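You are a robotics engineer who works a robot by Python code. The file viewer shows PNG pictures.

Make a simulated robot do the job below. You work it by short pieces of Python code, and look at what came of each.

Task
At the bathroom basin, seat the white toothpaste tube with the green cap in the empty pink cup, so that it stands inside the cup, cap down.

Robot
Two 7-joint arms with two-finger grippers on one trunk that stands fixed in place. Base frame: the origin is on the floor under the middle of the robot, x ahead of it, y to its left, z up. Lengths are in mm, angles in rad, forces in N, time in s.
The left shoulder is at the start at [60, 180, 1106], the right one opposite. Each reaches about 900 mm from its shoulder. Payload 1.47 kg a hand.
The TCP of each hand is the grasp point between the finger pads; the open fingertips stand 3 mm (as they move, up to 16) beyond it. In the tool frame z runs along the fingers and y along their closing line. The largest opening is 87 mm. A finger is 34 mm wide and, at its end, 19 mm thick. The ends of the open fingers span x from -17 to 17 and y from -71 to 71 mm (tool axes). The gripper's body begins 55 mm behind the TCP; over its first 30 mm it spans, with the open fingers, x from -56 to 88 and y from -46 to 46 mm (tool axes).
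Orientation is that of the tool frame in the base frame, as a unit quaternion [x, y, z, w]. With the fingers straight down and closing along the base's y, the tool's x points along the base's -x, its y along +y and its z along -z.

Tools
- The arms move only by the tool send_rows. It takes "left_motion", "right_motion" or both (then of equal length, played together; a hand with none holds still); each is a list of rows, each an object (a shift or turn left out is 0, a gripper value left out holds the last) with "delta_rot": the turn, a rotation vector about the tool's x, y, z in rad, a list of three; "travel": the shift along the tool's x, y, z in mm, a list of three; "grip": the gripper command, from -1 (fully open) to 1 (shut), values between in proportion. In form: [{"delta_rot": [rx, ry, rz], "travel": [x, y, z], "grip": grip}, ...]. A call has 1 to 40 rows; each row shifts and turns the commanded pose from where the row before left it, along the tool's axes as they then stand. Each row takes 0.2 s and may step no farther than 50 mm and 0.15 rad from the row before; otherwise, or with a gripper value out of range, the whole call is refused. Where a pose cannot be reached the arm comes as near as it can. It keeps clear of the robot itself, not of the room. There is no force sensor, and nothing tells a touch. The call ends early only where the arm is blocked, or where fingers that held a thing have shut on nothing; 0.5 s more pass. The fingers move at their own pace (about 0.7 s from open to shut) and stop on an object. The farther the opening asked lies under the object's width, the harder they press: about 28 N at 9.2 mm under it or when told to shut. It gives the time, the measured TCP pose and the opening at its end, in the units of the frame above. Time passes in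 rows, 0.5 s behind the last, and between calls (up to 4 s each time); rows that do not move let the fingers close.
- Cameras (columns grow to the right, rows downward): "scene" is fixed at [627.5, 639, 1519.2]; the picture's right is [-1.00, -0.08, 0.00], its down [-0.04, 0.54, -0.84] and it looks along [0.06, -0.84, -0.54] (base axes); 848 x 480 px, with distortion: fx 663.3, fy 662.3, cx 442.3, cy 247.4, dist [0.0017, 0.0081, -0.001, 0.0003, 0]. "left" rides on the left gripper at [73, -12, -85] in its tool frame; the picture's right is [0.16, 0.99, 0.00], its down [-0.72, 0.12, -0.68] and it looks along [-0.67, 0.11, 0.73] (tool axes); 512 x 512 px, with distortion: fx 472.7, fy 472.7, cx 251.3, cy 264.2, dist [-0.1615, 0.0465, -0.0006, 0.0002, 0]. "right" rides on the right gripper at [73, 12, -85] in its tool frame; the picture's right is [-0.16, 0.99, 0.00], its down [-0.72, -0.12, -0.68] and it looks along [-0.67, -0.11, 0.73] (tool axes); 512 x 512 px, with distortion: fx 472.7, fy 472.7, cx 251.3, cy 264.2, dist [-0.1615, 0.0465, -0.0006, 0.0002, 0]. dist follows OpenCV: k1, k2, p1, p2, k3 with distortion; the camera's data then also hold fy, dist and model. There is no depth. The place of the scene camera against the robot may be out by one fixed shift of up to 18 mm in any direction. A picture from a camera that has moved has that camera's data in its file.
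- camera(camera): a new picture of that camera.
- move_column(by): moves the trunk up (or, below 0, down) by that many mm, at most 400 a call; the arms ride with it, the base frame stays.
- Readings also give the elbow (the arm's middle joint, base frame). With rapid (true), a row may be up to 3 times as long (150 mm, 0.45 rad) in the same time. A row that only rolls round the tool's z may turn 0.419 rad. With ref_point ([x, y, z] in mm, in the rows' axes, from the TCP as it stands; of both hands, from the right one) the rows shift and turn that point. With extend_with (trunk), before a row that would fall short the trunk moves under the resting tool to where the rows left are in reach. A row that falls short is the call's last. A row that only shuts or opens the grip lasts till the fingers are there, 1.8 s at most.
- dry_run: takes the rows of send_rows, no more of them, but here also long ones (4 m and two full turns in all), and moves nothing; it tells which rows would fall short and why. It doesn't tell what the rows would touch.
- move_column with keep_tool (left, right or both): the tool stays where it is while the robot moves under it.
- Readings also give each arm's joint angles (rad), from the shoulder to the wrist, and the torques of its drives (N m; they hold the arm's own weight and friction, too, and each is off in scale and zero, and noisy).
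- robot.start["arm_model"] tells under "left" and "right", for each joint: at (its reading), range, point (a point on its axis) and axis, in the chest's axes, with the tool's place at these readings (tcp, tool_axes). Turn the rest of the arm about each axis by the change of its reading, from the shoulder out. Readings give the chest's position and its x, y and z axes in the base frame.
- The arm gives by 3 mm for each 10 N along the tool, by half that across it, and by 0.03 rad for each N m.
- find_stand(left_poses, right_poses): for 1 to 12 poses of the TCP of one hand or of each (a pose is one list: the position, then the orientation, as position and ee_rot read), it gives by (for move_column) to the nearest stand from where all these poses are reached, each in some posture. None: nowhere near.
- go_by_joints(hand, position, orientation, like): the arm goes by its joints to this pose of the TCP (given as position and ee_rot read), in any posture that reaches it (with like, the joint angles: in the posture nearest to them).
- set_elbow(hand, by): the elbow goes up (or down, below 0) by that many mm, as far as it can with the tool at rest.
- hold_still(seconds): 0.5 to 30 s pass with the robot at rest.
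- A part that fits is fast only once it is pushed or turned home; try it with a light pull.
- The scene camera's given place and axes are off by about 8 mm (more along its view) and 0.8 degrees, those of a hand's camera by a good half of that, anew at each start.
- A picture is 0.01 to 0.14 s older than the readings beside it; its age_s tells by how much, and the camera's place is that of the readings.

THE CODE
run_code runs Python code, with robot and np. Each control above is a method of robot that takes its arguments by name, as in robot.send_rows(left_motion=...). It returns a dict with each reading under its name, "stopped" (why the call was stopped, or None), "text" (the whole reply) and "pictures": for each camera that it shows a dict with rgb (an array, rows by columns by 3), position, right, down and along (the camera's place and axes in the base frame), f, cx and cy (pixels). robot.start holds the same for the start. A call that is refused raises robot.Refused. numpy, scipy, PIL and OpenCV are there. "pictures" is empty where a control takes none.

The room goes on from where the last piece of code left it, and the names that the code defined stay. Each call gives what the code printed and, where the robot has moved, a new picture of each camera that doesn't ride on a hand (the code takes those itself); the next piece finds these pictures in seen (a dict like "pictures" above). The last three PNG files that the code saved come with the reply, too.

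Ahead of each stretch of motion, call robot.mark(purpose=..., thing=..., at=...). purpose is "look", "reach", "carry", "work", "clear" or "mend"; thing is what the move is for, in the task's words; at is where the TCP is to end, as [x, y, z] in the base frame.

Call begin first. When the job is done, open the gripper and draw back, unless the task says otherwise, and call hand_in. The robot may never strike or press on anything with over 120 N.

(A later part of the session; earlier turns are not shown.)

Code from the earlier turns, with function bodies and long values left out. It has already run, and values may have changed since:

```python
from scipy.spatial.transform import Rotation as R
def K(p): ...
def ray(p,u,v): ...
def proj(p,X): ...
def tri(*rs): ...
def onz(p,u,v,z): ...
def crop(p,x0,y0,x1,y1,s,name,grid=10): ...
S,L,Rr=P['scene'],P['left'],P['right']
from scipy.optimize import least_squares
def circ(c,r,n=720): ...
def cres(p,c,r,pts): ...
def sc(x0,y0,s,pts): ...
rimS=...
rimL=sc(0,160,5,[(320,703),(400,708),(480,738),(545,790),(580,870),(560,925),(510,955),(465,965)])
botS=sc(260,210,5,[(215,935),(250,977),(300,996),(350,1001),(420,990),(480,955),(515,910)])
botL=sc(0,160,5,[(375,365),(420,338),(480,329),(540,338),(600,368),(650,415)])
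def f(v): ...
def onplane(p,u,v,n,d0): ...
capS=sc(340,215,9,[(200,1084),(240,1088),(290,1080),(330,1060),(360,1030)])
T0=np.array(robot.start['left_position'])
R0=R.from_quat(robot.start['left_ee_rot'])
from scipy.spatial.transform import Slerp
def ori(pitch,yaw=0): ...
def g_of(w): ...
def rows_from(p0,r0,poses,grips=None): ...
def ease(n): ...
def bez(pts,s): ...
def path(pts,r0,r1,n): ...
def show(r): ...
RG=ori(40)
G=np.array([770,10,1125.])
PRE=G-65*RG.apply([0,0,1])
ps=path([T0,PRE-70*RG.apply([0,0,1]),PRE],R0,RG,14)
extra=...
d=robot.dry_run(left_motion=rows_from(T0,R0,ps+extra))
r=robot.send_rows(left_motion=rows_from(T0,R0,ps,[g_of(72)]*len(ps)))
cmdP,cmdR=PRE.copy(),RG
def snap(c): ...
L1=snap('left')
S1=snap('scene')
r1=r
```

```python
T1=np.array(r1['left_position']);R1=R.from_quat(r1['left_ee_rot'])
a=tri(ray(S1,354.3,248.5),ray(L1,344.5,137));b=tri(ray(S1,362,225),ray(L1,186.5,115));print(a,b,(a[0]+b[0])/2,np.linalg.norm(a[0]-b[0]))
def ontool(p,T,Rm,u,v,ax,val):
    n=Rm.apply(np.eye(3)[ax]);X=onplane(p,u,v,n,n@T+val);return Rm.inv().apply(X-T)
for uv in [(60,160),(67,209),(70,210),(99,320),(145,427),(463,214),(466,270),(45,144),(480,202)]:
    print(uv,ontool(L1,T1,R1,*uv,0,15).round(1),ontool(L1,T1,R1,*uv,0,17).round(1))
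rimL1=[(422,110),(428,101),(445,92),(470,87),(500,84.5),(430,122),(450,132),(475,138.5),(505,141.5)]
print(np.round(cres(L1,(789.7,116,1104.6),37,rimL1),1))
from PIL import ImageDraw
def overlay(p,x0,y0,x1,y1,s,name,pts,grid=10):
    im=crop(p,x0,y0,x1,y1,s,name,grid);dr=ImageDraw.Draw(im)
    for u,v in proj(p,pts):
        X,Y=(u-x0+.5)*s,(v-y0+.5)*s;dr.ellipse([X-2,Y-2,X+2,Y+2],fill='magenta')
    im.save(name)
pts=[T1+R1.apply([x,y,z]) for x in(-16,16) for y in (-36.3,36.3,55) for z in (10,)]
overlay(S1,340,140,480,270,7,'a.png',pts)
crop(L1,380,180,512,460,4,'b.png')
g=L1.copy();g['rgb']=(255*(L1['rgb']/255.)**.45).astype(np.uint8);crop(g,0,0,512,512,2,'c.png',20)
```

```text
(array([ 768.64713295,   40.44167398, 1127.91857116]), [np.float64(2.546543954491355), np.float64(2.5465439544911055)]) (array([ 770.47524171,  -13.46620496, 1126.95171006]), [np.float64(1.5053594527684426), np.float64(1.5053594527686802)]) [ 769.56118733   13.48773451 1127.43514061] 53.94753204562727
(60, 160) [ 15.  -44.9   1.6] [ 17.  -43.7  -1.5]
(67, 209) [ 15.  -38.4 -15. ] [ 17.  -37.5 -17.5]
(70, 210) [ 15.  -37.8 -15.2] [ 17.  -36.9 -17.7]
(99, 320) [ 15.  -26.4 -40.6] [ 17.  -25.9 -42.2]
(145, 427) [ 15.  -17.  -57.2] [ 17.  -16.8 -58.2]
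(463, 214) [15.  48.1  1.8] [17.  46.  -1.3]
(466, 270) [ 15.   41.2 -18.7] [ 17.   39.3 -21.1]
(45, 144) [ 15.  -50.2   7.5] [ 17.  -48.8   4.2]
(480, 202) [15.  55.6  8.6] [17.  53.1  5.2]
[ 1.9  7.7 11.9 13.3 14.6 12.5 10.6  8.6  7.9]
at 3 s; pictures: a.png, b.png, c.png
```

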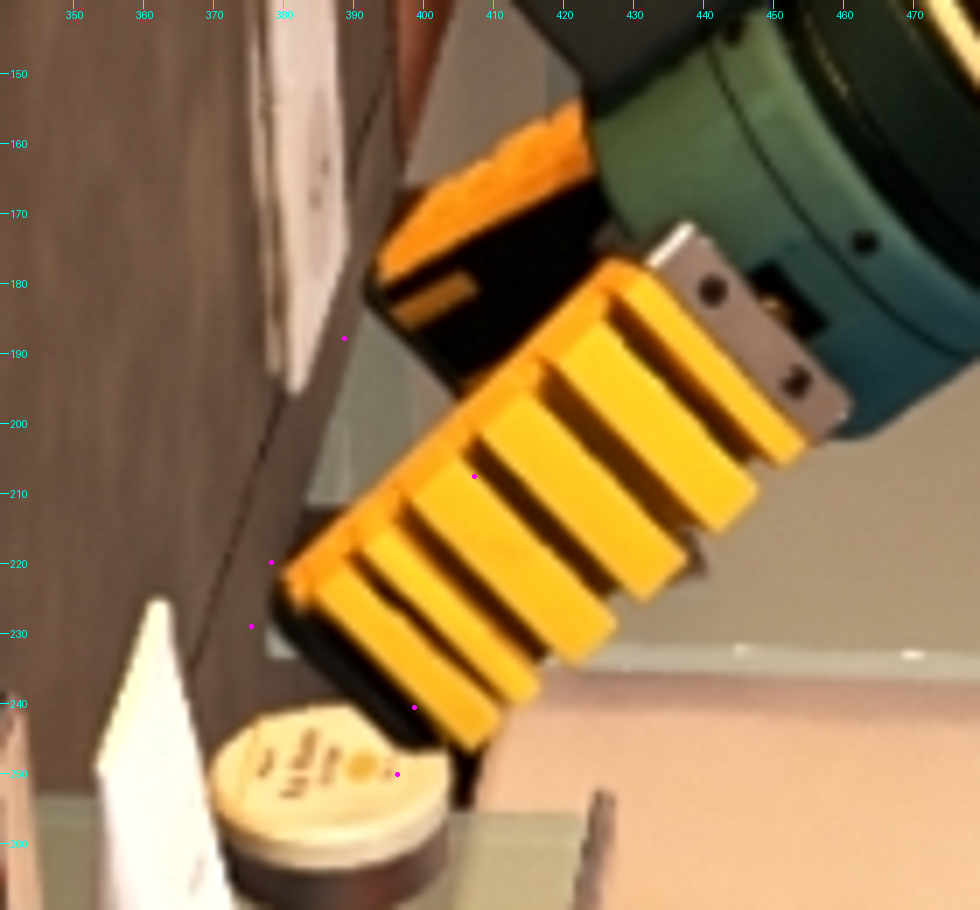

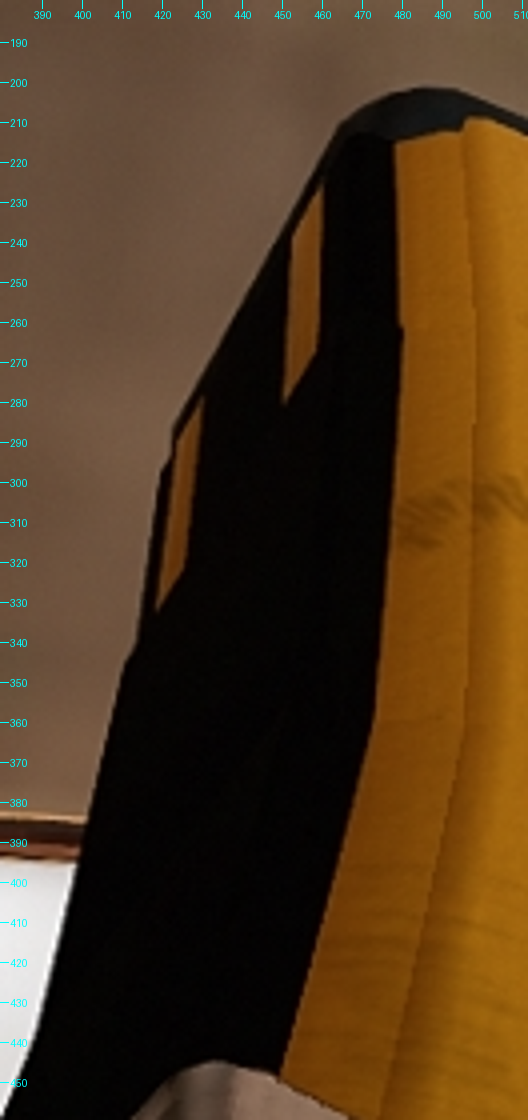

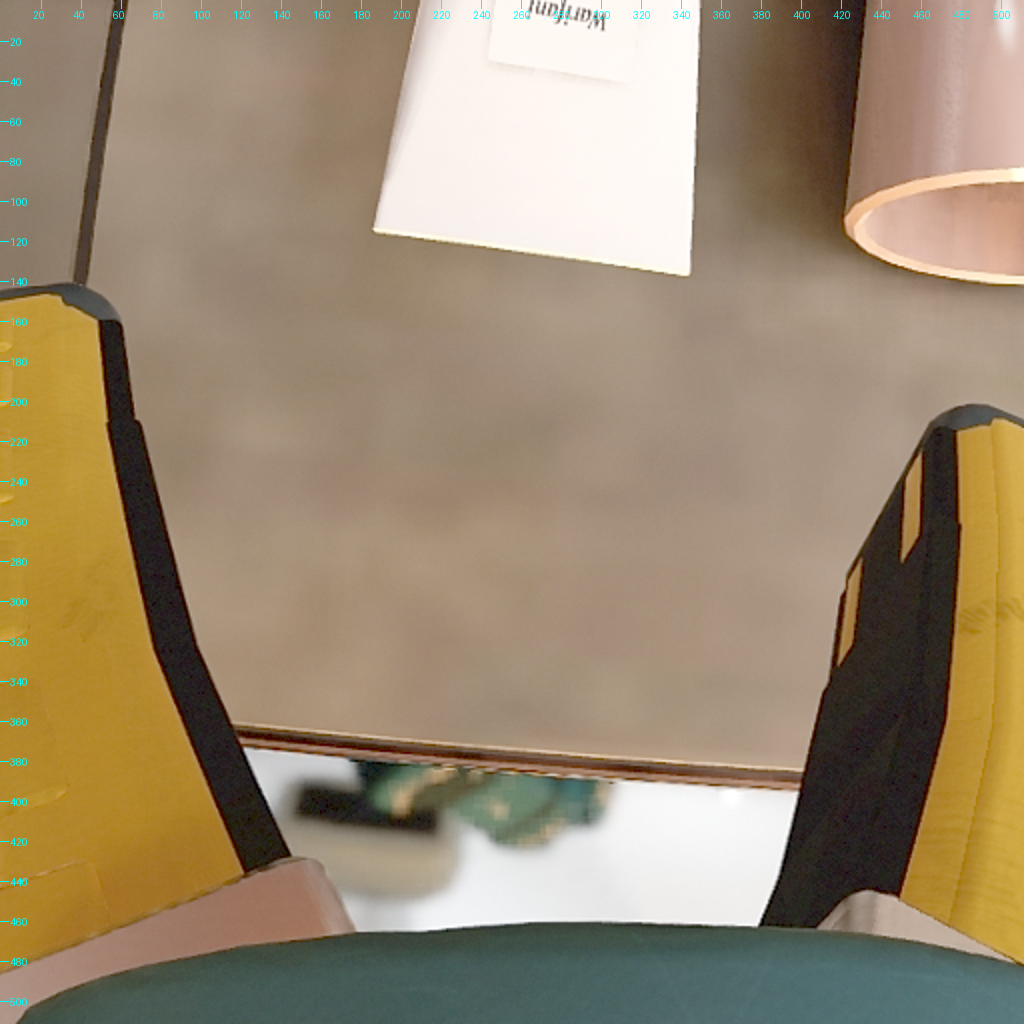

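```python
def adj(p,d,Rm=None):
    q=dict(p);t=np.array(d[:3]);w=np.radians(d[3:6])
    if Rm is not None: t=Rm.apply(t);w=Rm.apply(w)
    q['position']=p['position']+t;rr=R.from_rotvec(w)
    for k in('right','down','along'): q[k]=rr.apply(p[k])
    return q
def cres2(p,c,r,pts):
    uv=proj(p,circ(c,r,361));out=[]
    for q in pts:
        i=np.argmin(np.linalg.norm((uv[:-1]+uv[1:])/2-q,axis=1));e=uv[i+1]-uv[i];w=np.array(q)-uv[i]
        out.append((e[0]*w[1]-e[1]*w[0])/np.linalg.norm(e))
    return np.array(out)
TR=np.array(robot.start['right_position'])
names=dict(ds=[0]*6,dl=[0]*6,dr=[0]*6,cup=[789.7,116,1104,37,35],zs=[997],tube=[769.5,13,1127.5,26.5,0,16.4],
 p1=[711,189,1002],p2=[820,188,1050],p3=[820,165,1050],p4=[709,-151,1002],p5=[761,-132,1017],p6=[819,-81,1049],p7=[819,-105,1049],
 screw=[9,42,-62],hole=[38,-75],pad=[15,45,2])
idx={};v0=[]
for k,a in names.items(): idx[k]=slice(len(v0),len(v0)+len(a));v0+=list(a)
def F(v,extra=None):
    g={k:v[s] for k,s in idx.items()}
    s=adj(S,g['ds']);l0=adj(L,g['dl'],R0);l1=adj(L1,g['dl'],R1);rr=adj(Rr,g['dr'],R0)
    e=[g['ds']/[7,7,7,.5,.5,.5],g['dl']/[2.5,2.5,2.5,.3,.3,.3],g['dr']/[2.5,2.5,2.5,.3,.3,.3]]
    def ob(p,X,uv,sg=1.): e.append((proj(p,X)[0]-uv)/sg)
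    for k,us,c,uc in [('p1',(394,440.5),l0,(173.5,202.5)),('p2',(280.5,399.5),l0,(161.5,314)),('p3',(287,381),l0,(139.5,312)),('p4',(425.5,253),rr,(338,137)),('p5',(387,249.5),rr,(364,197)),('p6',(337.5,249),rr,(426,261.5)),('p7',(341,239),rr,(399.5,264.5))]:
        ob(s,g[k],us);ob(c,g[k],uc,1.5)
    e.append([(g['p1'][2]-g['p4'][2])/.5,(g['p2'][2]-g['p3'][2])/.5,(g['p2'][2]-g['p6'][2])/.5,(g['p6'][2]-g['p7'][2])/.5])
    x,y,zt,rt,rb=g['cup'];zs=g['zs'][0]
    e+=[cres2(s,(x,y,zt),rt,rimS),cres2(l0,(x,y,zt),rt,rimL)/2,cres2(s,(x,y,zs),rb,botS),cres2(l0,(x,y,zs),rb,botL)/2,cres2(l1,(x,y,zt),rt,rimL1)/3]
    x,y,zt,hw,yaw,rc=g['tube'];d=hw*np.array([-np.sin(np.radians(yaw)),np.cos(np.radians(yaw)),0]);c=np.array([x,y,zt])
    ob(s,c+d,(354.3,248.5));ob(s,c-d,(362,225.5));ob(l1,c+d,(344.5,137),2);ob(l1,c-d,(186.5,115),2)
    e+=[cres2(s,(x,y,zs),rc,capS),[proj(s,circ((x,y,zs),rc))[:,0].max()-380.2]]
    for T,Rm,a,b,h in [(T0,R0,(684.3,140.2),(718,141),(705.5,108.5)),(T1,R1,(441.2,181),(453.2,194.2),(462.8,174.2))]:
        ob(s,T+Rm.apply(g['screw']*[-1,1,1]),a,1.5);ob(s,T+Rm.apply(g['screw']),b,1.5);ob(s,T+Rm.apply([0,*g['hole']]),h,1.5)
    pd=g['pad']
    ob(l1,T1+R1.apply(pd),(463,214),4);ob(l1,T1+R1.apply(pd*[-1,1,1]),(422.5,287),4);ob(l1,T1+R1.apply(pd*[1,-1,1]),(60,160),4)
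    ob(s,T1+R1.apply(pd*[-1,-1,1]),(393,181),2)
    if extra: extra(g,s,e,ob)
    return np.concatenate([np.ravel(a) for a in e])
o=least_squares(F,np.array(v0,float),jac='3-point',x_scale=1.0);vB=o.x
sd=np.sqrt(np.diag(np.linalg.inv(o.jac.T@o.jac)))
for k,s in idx.items(): print(k,o.x[s].round(1),sd[s].round(1))
print(o.cost,len(o.fun),np.abs(o.fun).max())
```

```text
ds [ 2.8 -5.7 -0.1  0.5 -0.2 -0.4] [3.3 3.7 2.5 0.2 0.2 0.3]
dl [-3.4 -1.8  5.2 -0.2  0.4  0. ] [1.4 0.9 1.7 0.2 0.2 0.2]
dr [-1.2  0.  -0.2  0.  -0.1 -0. ] [2.1 2.2 2.2 0.3 0.2 0.3]
cup [ 788.8  114.9 1099.9   37.2   35. ] [1.7 1.1 1.8 0.4 0.9]
zs [994.7] [2.4]
tube [7.6860e+02 1.2700e+01 1.1256e+03 2.6000e+01 7.0000e-01 1.6600e+01] [1.8 0.8 1.6 0.6 1.6 1.2]
p1 [711.3 188.8 997.6] [2.1 1.8 2.8]
p2 [ 819.8  187.5 1046.7] [2.2 1.8 2.3]
p3 [ 820.   163.3 1046.7] [2.2 1.9 2.3]
p4 [ 709.6 -150.3  997.6] [2.3 2.6 2.8]
p5 [ 762.3 -131.6 1014.2] [2.4 2.6 2.9]
p6 [ 818.7  -79.9 1046.7] [2.4 2.5 2.3]
p7 [ 818.9 -104.4 1046.6] [2.5 2.6 2.3]
screw [  9.3  43.3 -72.6] [0.5 4.  2.2]
hole [ 38.4 -90.4] [4.3 2.2]
pad [12.4 46.2  6.7] [0.7 1.2 2.5]
11.821001266817973 125 2.0736154115951093
at 3 s; pictures: none, as the robot has not moved
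```

```python
G=np.array([766.5,13,1121.5])
robot.mark(purpose='reach',thing='white toothpaste tube with the green cap',at=[float(a) for a in G])
r=robot.send_rows(left_motion=rows_from(cmdP,cmdR,path([cmdP,G],cmdR,RG,6)));show(r);cmdP=G.copy()
L2=snap('left');S2=snap('scene');r2=r
T2=np.array(r['left_position']);R2=R.from_quat(r['left_ee_rot'])
gB={k:vB[s] for k,s in idx.items()}
overlay(adj(L2,gB['dl'],R2),0,0,512,512,2,'a.png',[[768.3,38.7,1125.6],[768.9,-13.3,1125.6],T2],20);crop(S2,270,150,480,420,4,'b.png',20)
```

```text
stopped None
clock 4.8
left_position [767.3, 14.3, 1121.3]
left_ee_rot [0.001, 0.906, -0.001, 0.423]
left_grip_width 72.6
left_joint angles [-0.489, 0.833, -0.236, 1.316, -1.004, 0.421, 1.051]
left_joint torques [-7.93, -21.16, 2.28, -7.52, -0.38, -0.45, -0.08]
left_elbow [323.3, 129.9, 1352.8]
right_position [583.6, -207.9, 1272.9]
chest position [29.5, -1.4, 1106.1]
at 5 s; pictures: scene, a.png, b.png
```

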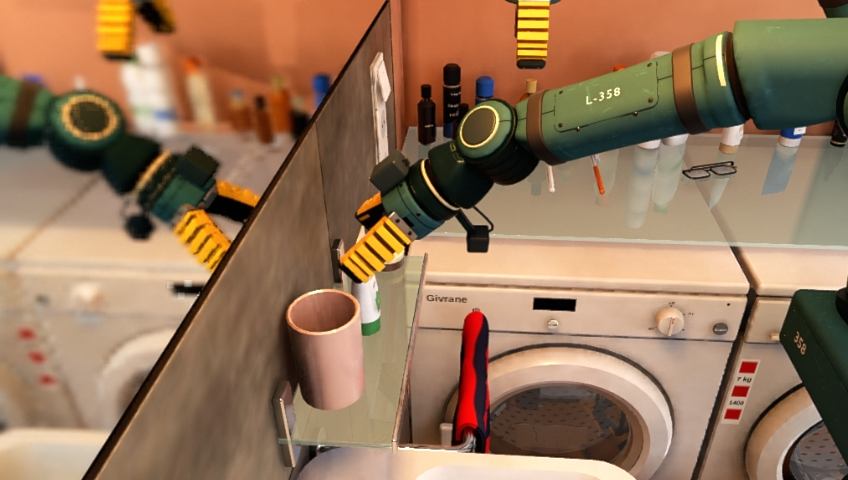

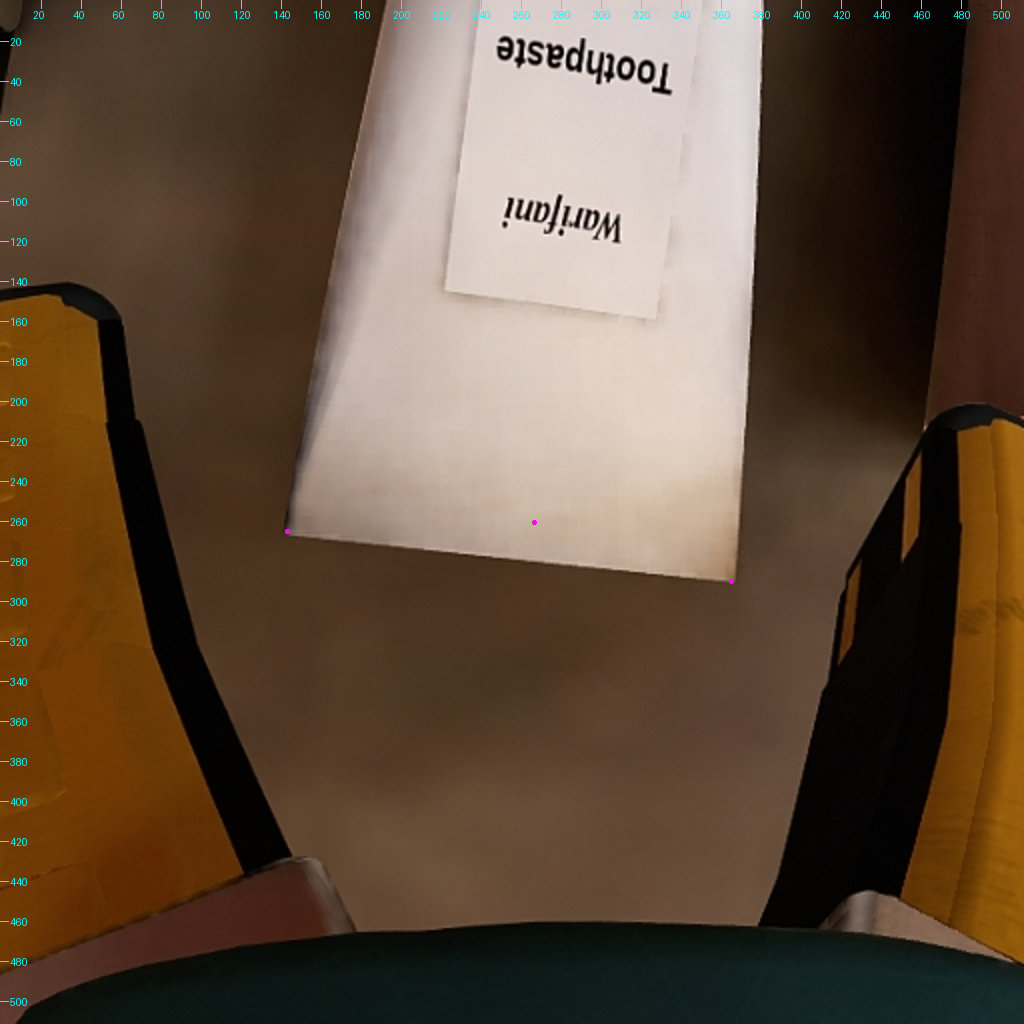

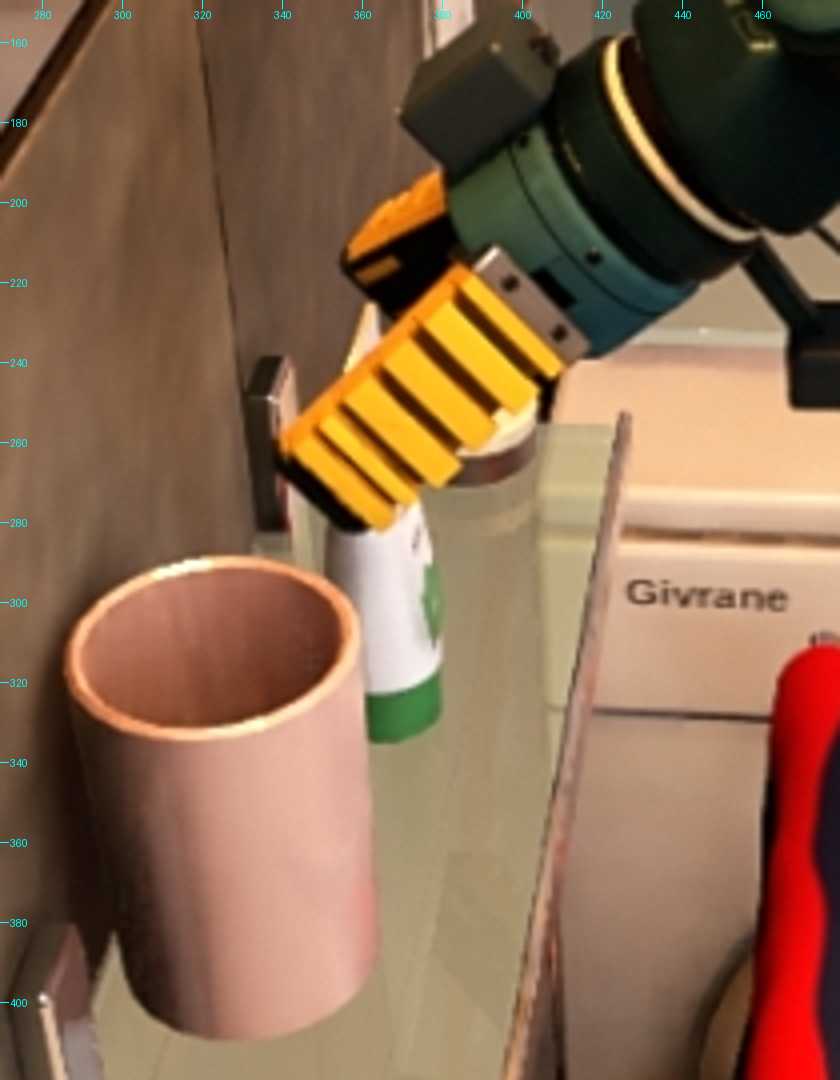

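```python
robot.mark(purpose='reach',thing='white toothpaste tube with the green cap',at=[766.5,12,1121.5])
rows=[{'travel':[0,-1,0],'grip':g_of(62)},{'grip':g_of(55)},{'grip':g_of(49)},{'grip':g_of(42)}]
r=robot.send_rows(left_motion=rows);show(r);cmdP=cmdP+[0,-1,0]
L3=snap('left');S3=snap('scene');r3=r
T3=np.array(r['left_position']);R3=R.from_quat(r['left_ee_rot'])
overlay(adj(L3,gB['dl'],R3),0,0,512,512,2,'a.png',[[768.3,38.7,1125.6],[768.9,-13.3,1125.6],T3],20);crop(S3,270,150,480,420,4,'b.png',20)
```

```text
stopped None
clock 6.2
left_position [766.3, 12.6, 1120.6]
left_ee_rot [0.0, 0.906, 0.0, 0.423]
left_grip_width 48.5
left_joint angles [-0.49, 0.833, -0.234, 1.314, -1.002, 0.424, 1.049]
left_joint torques [-7.61, -20.69, 2.48, -7.81, -0.35, -0.35, -0.14]
left_elbow [320.8, 131.5, 1354.9]
right_position [583.6, -208.0, 1272.9]
chest position [29.5, -1.4, 1106.1]
at 6 s; pictures: scene, a.png, b.png
```

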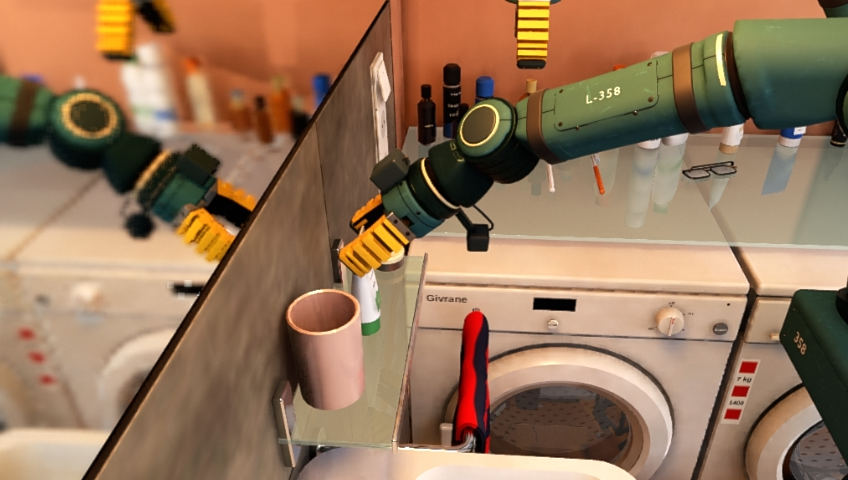

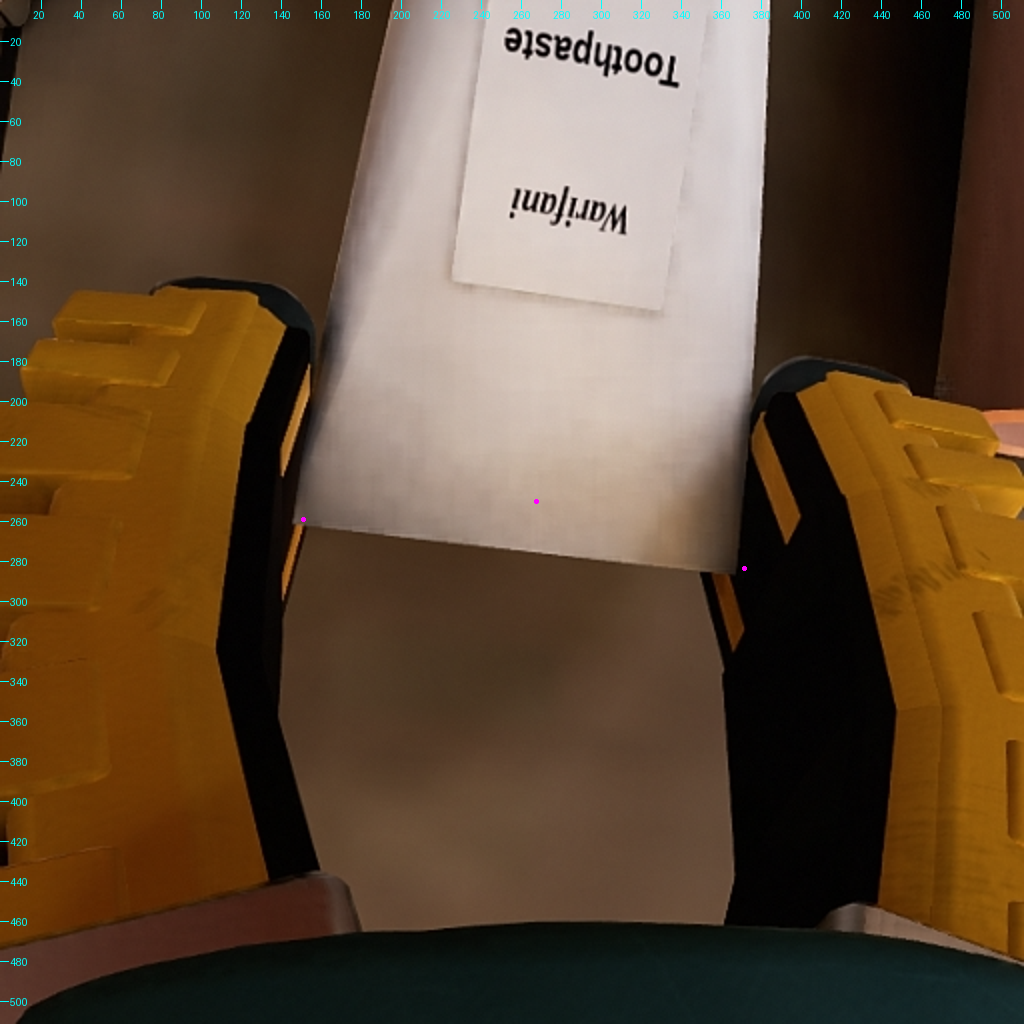

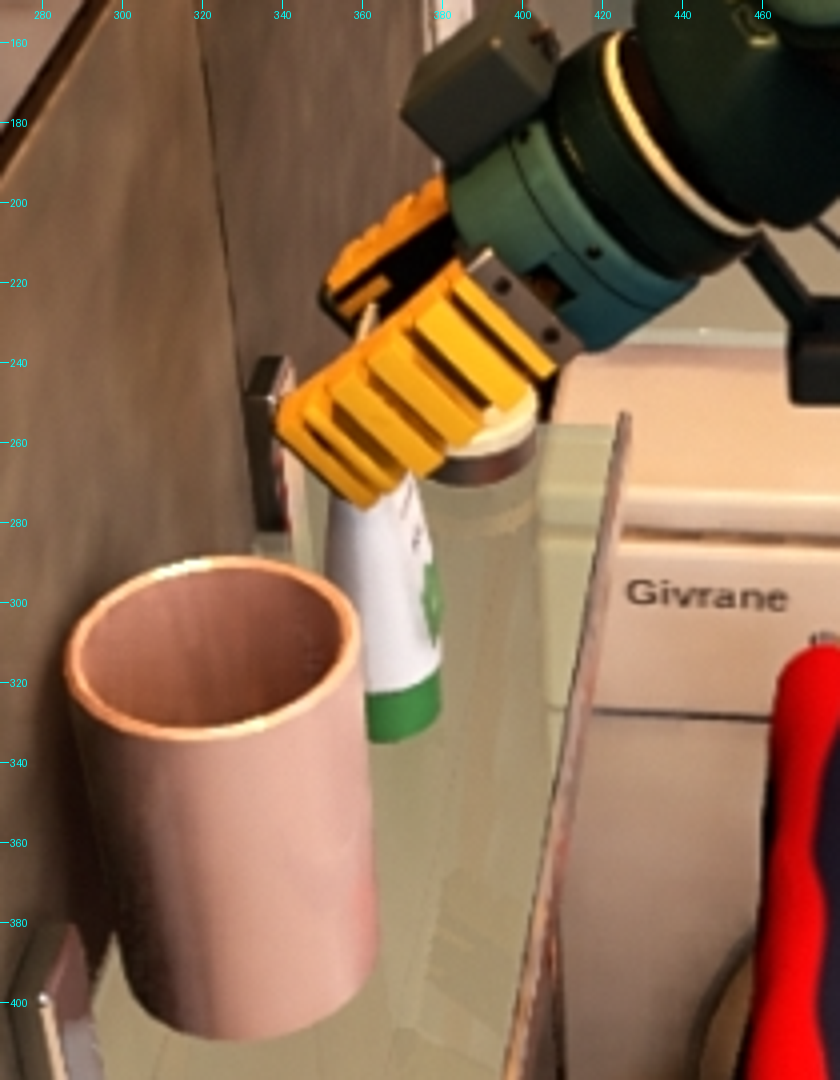

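```python
sA=adj(S,gB['ds']);l1A=adj(L1,gB['dl'],R1)
for x in (815,820,825,830):
    print(x,onplane(sA,90,474,(1,0,0),x).round(0),onplane(sA,386,3,(1,0,0),x).round(0),onplane(l1A,260,374,(1,0,0),x).round(0),onplane(l1A,260,384,(1,0,0),x).round(0))
OV=np.array([785,114.5,1246.])
pts=[cmdP,cmdP+[0,0,105],cmdP+[0,-5,160],OV+[0,-25,22],OV]
ps=path(pts,RG,RG,15)
for p,_ in ps:
    b=p+[2.5,0.5,-126];print(p.round(0),'cap above rim',round(b[2]-1100),'gap to cup side',round(np.hypot(b[0]-789,b[1]-115)-37-17))
print(robot.dry_run(left_motion=rows_from(cmdP,RG,ps))['text'])
```

```text
815 [ 815.  437. 1254.] [ 815. -577. 1243.] [ 815.   27. 1220.] [ 815.   28. 1224.]
820 [ 820.  432. 1247.] [ 820. -610. 1235.] [ 820.   28. 1221.] [ 820.   29. 1226.]
825 [ 825.  426. 1239.] [ 825. -642. 1228.] [ 825.   29. 1223.] [ 825.   30. 1227.]
830 [ 830.  421. 1232.] [ 830. -675. 1220.] [ 830.   30. 1224.] [ 830.   30. 1229.]
[ 767.   12. 1126.] cap above rim -100 gap to cup side 50
[ 767.   12. 1139.] cap above rim -87 gap to cup side 50
[ 767.   12. 1159.] cap above rim -67 gap to cup side 50
[ 767.   13. 1182.] cap above rim -44 gap to cup side 50
[ 767.   15. 1207.] cap above rim -19 gap to cup side 47
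[ 769.   20. 1229.] cap above rim 3 gap to cup side 42
[ 771.   30. 1246.] cap above rim 20 gap to cup side 32
[ 774.   43. 1257.] cap above rim 31 gap to cup side 19
[ 777.   59. 1262.] cap above rim 36 gap to cup side 2
[ 780.   76. 1261.] cap above rim 35 gap to cup side -15
[ 783.   91. 1258.] cap above rim 32 gap to cup side -30
[ 784.  102. 1254.] cap above rim 28 gap to cup side -42
[ 785.  110. 1250.] cap above rim 24 gap to cup side -49
[ 785.  113. 1247.] cap above rim 21 gap to cup side -52
[ 785.  114. 1246.] cap above rim 20 gap to cup side -52
every row is in reach
at 6 s; pictures: scene
```

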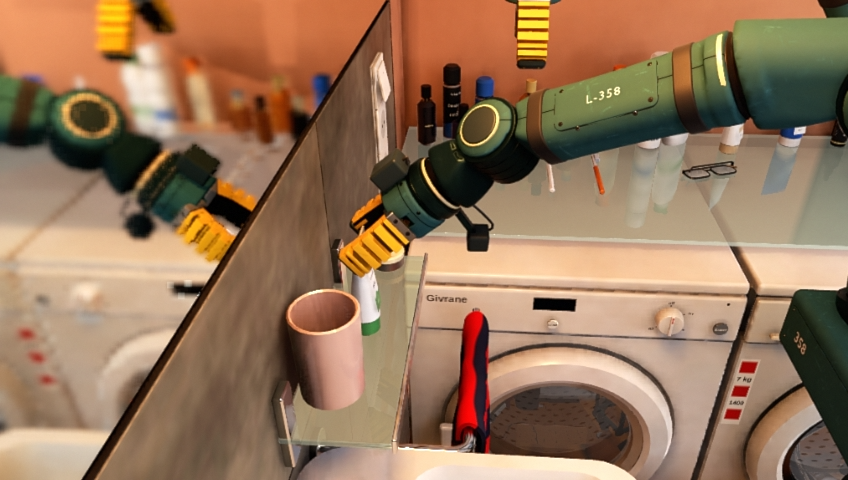

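```python
robot.mark(purpose='carry',thing='white toothpaste tube with the green cap',at=[float(a) for a in OV])
r=robot.send_rows(left_motion=rows_from(cmdP,RG,ps));show(r);cmdP=OV.copy()
L4=snap('left');S4=snap('scene');r4=r
T4=np.array(r['left_position']);R4=R.from_quat(r['left_ee_rot'])
capT=R3.inv().apply(np.array([768.6,12.7,994.7])-T3)
cap4=T4+R4.apply(capT);print(cap4)
crop(L4,0,0,512,512,2,'a.png',20)
overlay(adj(S4,gB['ds']),260,130,440,420,4,'b.png',np.r_[circ(cap4,16.6,13),circ((788.8,114.9,1099.9),37.2,13)],20)
```

```text
stopped None
clock 9.5
left_position [785.8, 114.8, 1245.4]
left_ee_rot [0.001, 0.906, -0.001, 0.423]
left_grip_width 48.5
left_joint angles [-0.253, 0.693, 0.003, 1.086, -0.738, 0.653, 0.524]
left_joint torques [-7.77, -21.15, 3.96, -7.35, -0.3, -0.87, -0.12]
left_elbow [313.2, 203.3, 1370.4]
right_position [583.7, -207.9, 1272.9]
chest position [29.5, -1.4, 1106.1]
[ 788.10009603  114.77223703 1119.4999651 ]
at 10 s; pictures: scene, a.png, b.png
```

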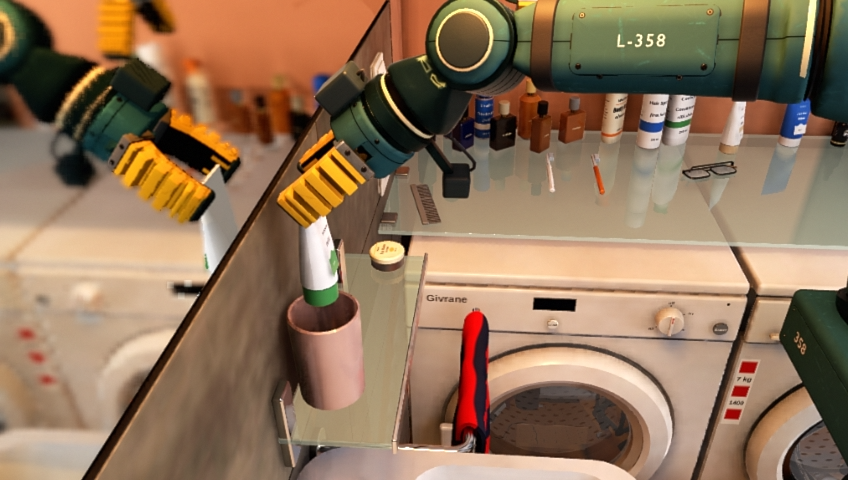

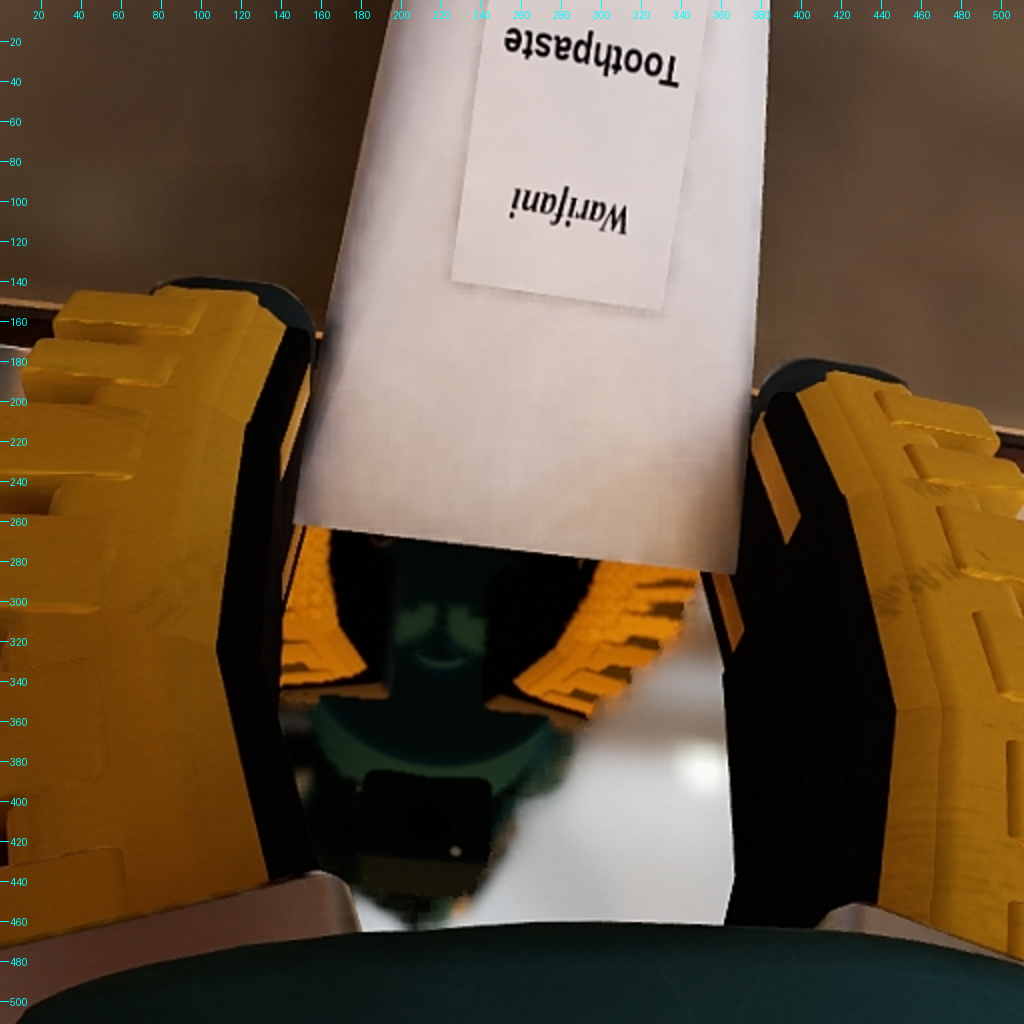

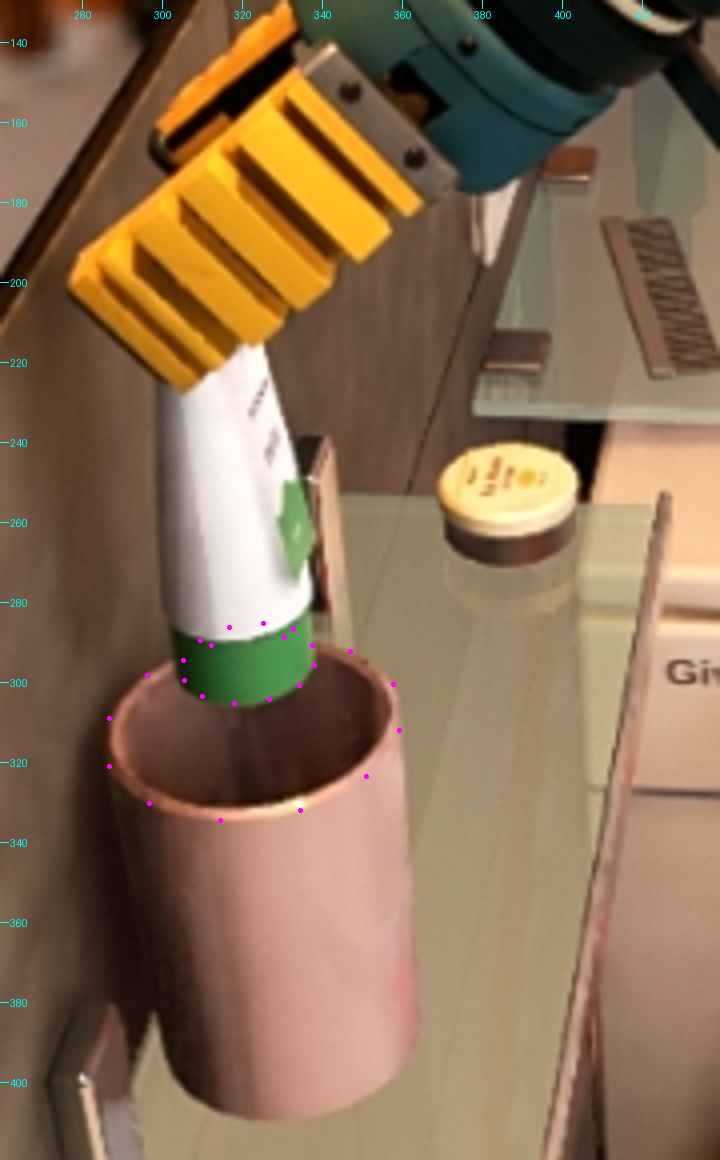

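```python
IN=np.array([785,114.5,1128.])
robot.mark(purpose='carry',thing='white toothpaste tube with the green cap',at=[float(a) for a in IN])
ps=path([cmdP,(cmdP+IN)/2-[0,0,25],IN],RG,RG,13)
r=robot.send_rows(left_motion=rows_from(cmdP,RG,ps));show(r);cmdP=IN.copy()
L5=snap('left');S5=snap('scene');r5=r
T5=np.array(r['left_position']);R5=R.from_quat(r['left_ee_rot'])
print(T5+R5.apply(capT))
crop(L5,0,0,512,512,2,'a.png',20)
overlay(adj(S5,gB['ds']),260,200,440,420,5,'b.png',circ((788.8,114.9,1099.9),37.2,13),20)
```

```text
stopped None
clock 12.6
left_position [784.6, 116.2, 1127.3]
left_ee_rot [0.001, 0.906, -0.001, 0.423]
left_grip_width 48.5
left_joint angles [-0.286, 0.752, -0.162, 1.321, -0.902, 0.361, 0.794]
left_joint torques [-7.99, -20.97, 3.38, -8.07, -0.27, -0.61, -0.11]
left_elbow [329.9, 194.9, 1356.9]
right_position [583.6, -208.0, 1273.0]
chest position [29.4, -1.4, 1106.1]
[ 786.90009603  116.17223703 1001.3999651 ]
at 13 s; pictures: scene, a.png, b.png
```

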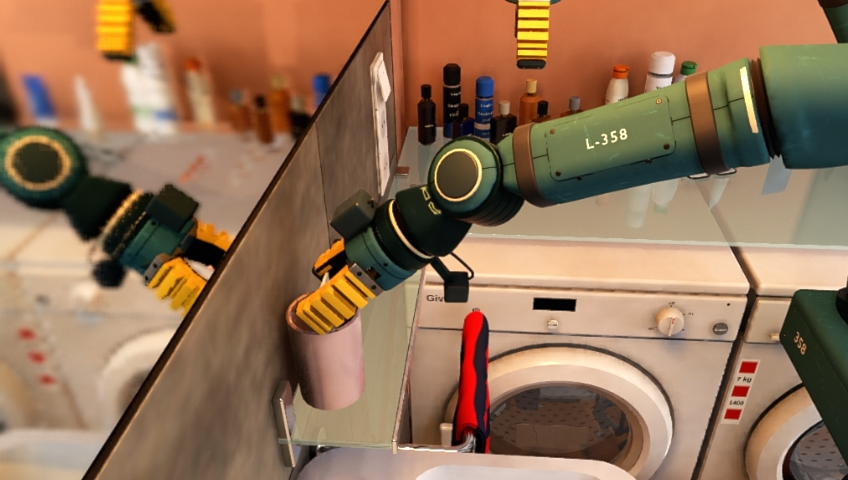

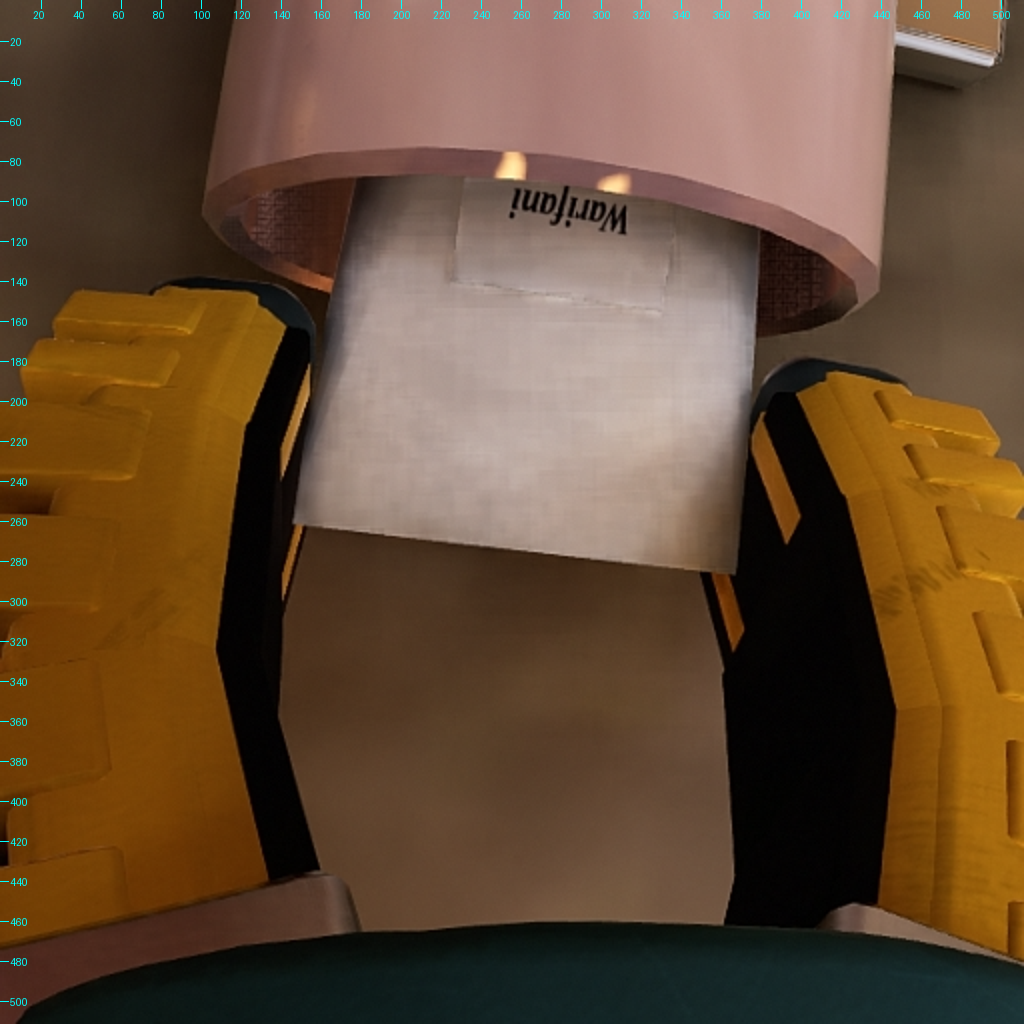

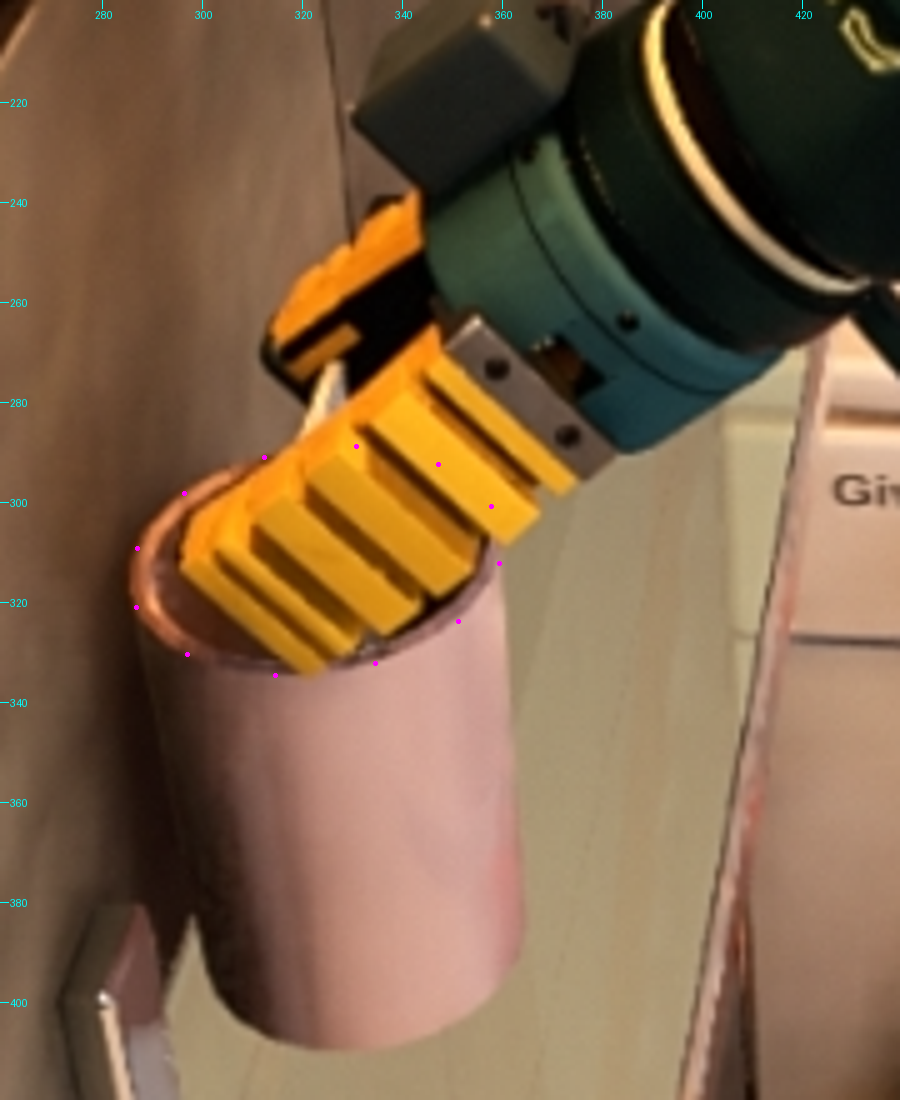

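```python
IN2=np.array([785,114.5,1125.])
robot.mark(purpose='carry',thing='white toothpaste tube with the green cap',at=[float(a) for a in IN2])
r=robot.send_rows(left_motion=rows_from(cmdP,RG,path([cmdP,IN2],RG,RG,2)));show(r);cmdP=IN2.copy()
L6=snap('left');r6=r
crop(L6,0,0,512,512,2,'a.png',20)
```

```text
stopped None
clock 13.2
left_position [784.8, 114.9, 1125.8]
left_ee_rot [0.001, 0.906, -0.001, 0.423]
left_grip_width 48.5
left_joint angles [-0.286, 0.756, -0.166, 1.321, -0.902, 0.356, 0.798]
left_joint torques [-8.34, -21.25, 2.8, -7.59, -0.39, -0.67, -0.06]
left_elbow [327.9, 196.6, 1356.8]
right_position [583.9, -208.0, 1272.8]
chest position [29.7, -1.4, 1106.1]
at 13 s; pictures: scene, a.png
```

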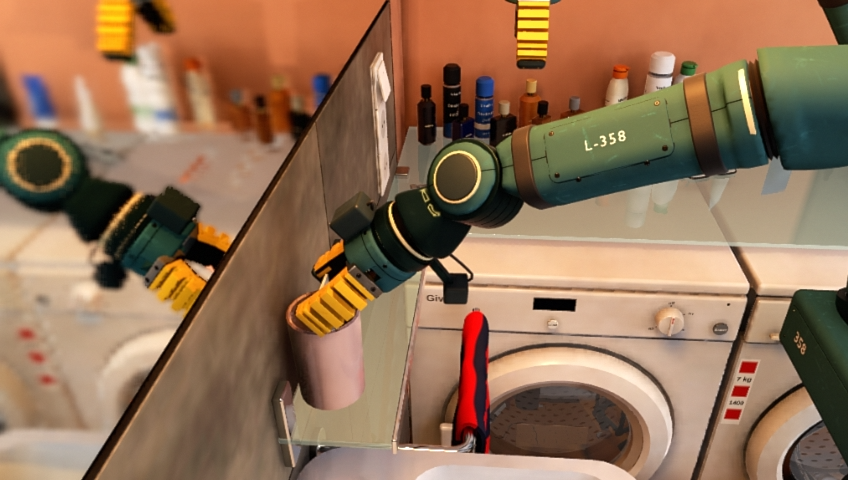

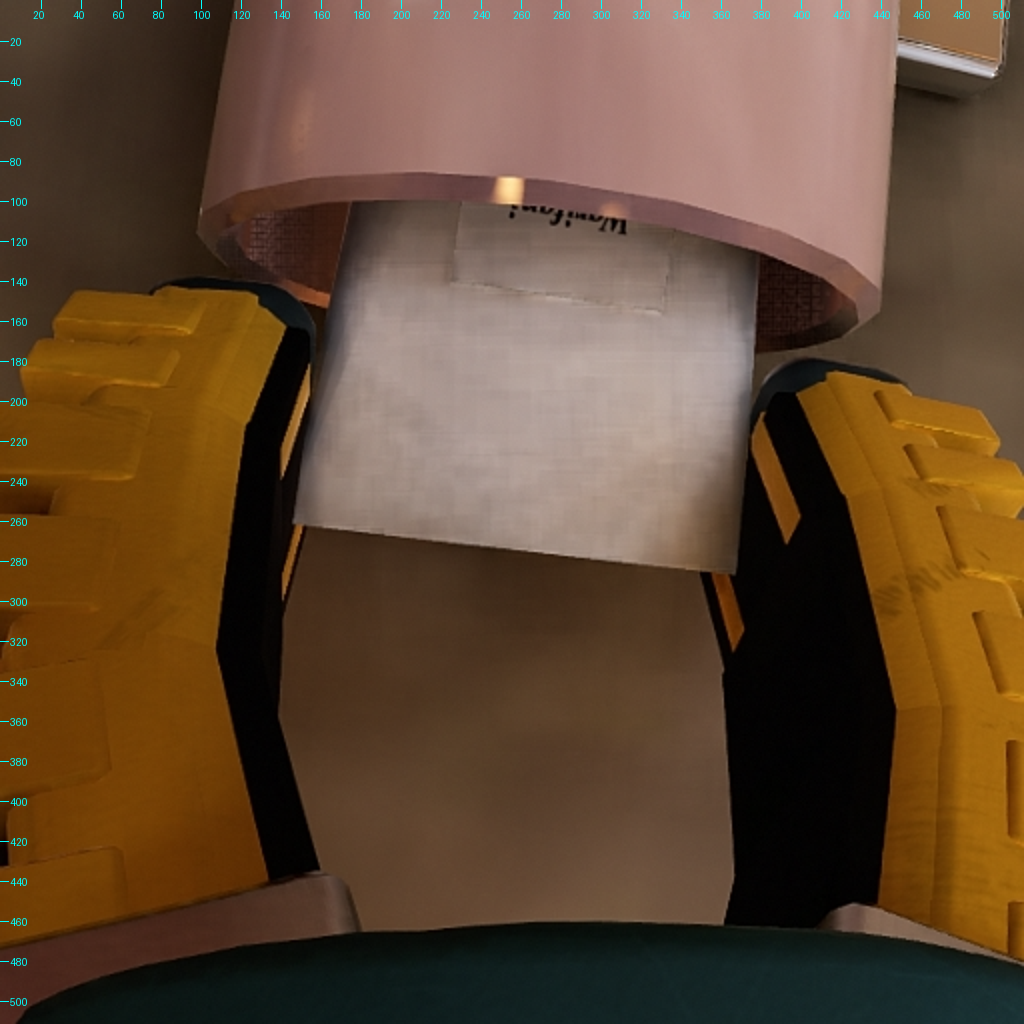

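```python
OUT=np.array([675,114.5,1215.])
robot.mark(purpose='clear',thing='white toothpaste tube with the green cap',at=[float(a) for a in OUT])
ps=path([cmdP,cmdP+[-40,0,50],OUT],RG,RG,8)
rows=[{'grip':g_of(52)},{'grip':g_of(60)},{'grip':g_of(72)}]+rows_from(cmdP,RG,ps,[None,None,None,-1,-1,-1,-1,-1])
r=robot.send_rows(left_motion=rows);show(r);cmdP=OUT.copy()
L7=snap('left');S7=snap('scene');r7=r
T7=np.array(r['left_position']);R7=R.from_quat(r['left_ee_rot'])
crop(L7,0,0,512,512,2,'a.png',20)
overlay(adj(S7,gB['ds']),260,210,450,470,5,'b.png',circ((788.8,114.9,1099.9),37.2,13),10)
```

```text
stopped None
clock 16.9
left_position [676.1, 114.7, 1214.1]
left_ee_rot [0.0, 0.906, 0.001, 0.423]
left_grip_width 87.3
left_joint angles [-0.473, 0.408, -0.239, 1.662, -0.965, 0.436, 0.89]
left_joint torques [-6.49, -14.68, 3.5, -7.23, -0.34, -0.4, -0.05]
left_elbow [222.1, 218.7, 1433.4]
right_position [583.6, -207.9, 1272.9]
chest position [29.5, -1.4, 1106.1]
at 17 s; pictures: scene, a.png, b.png
```

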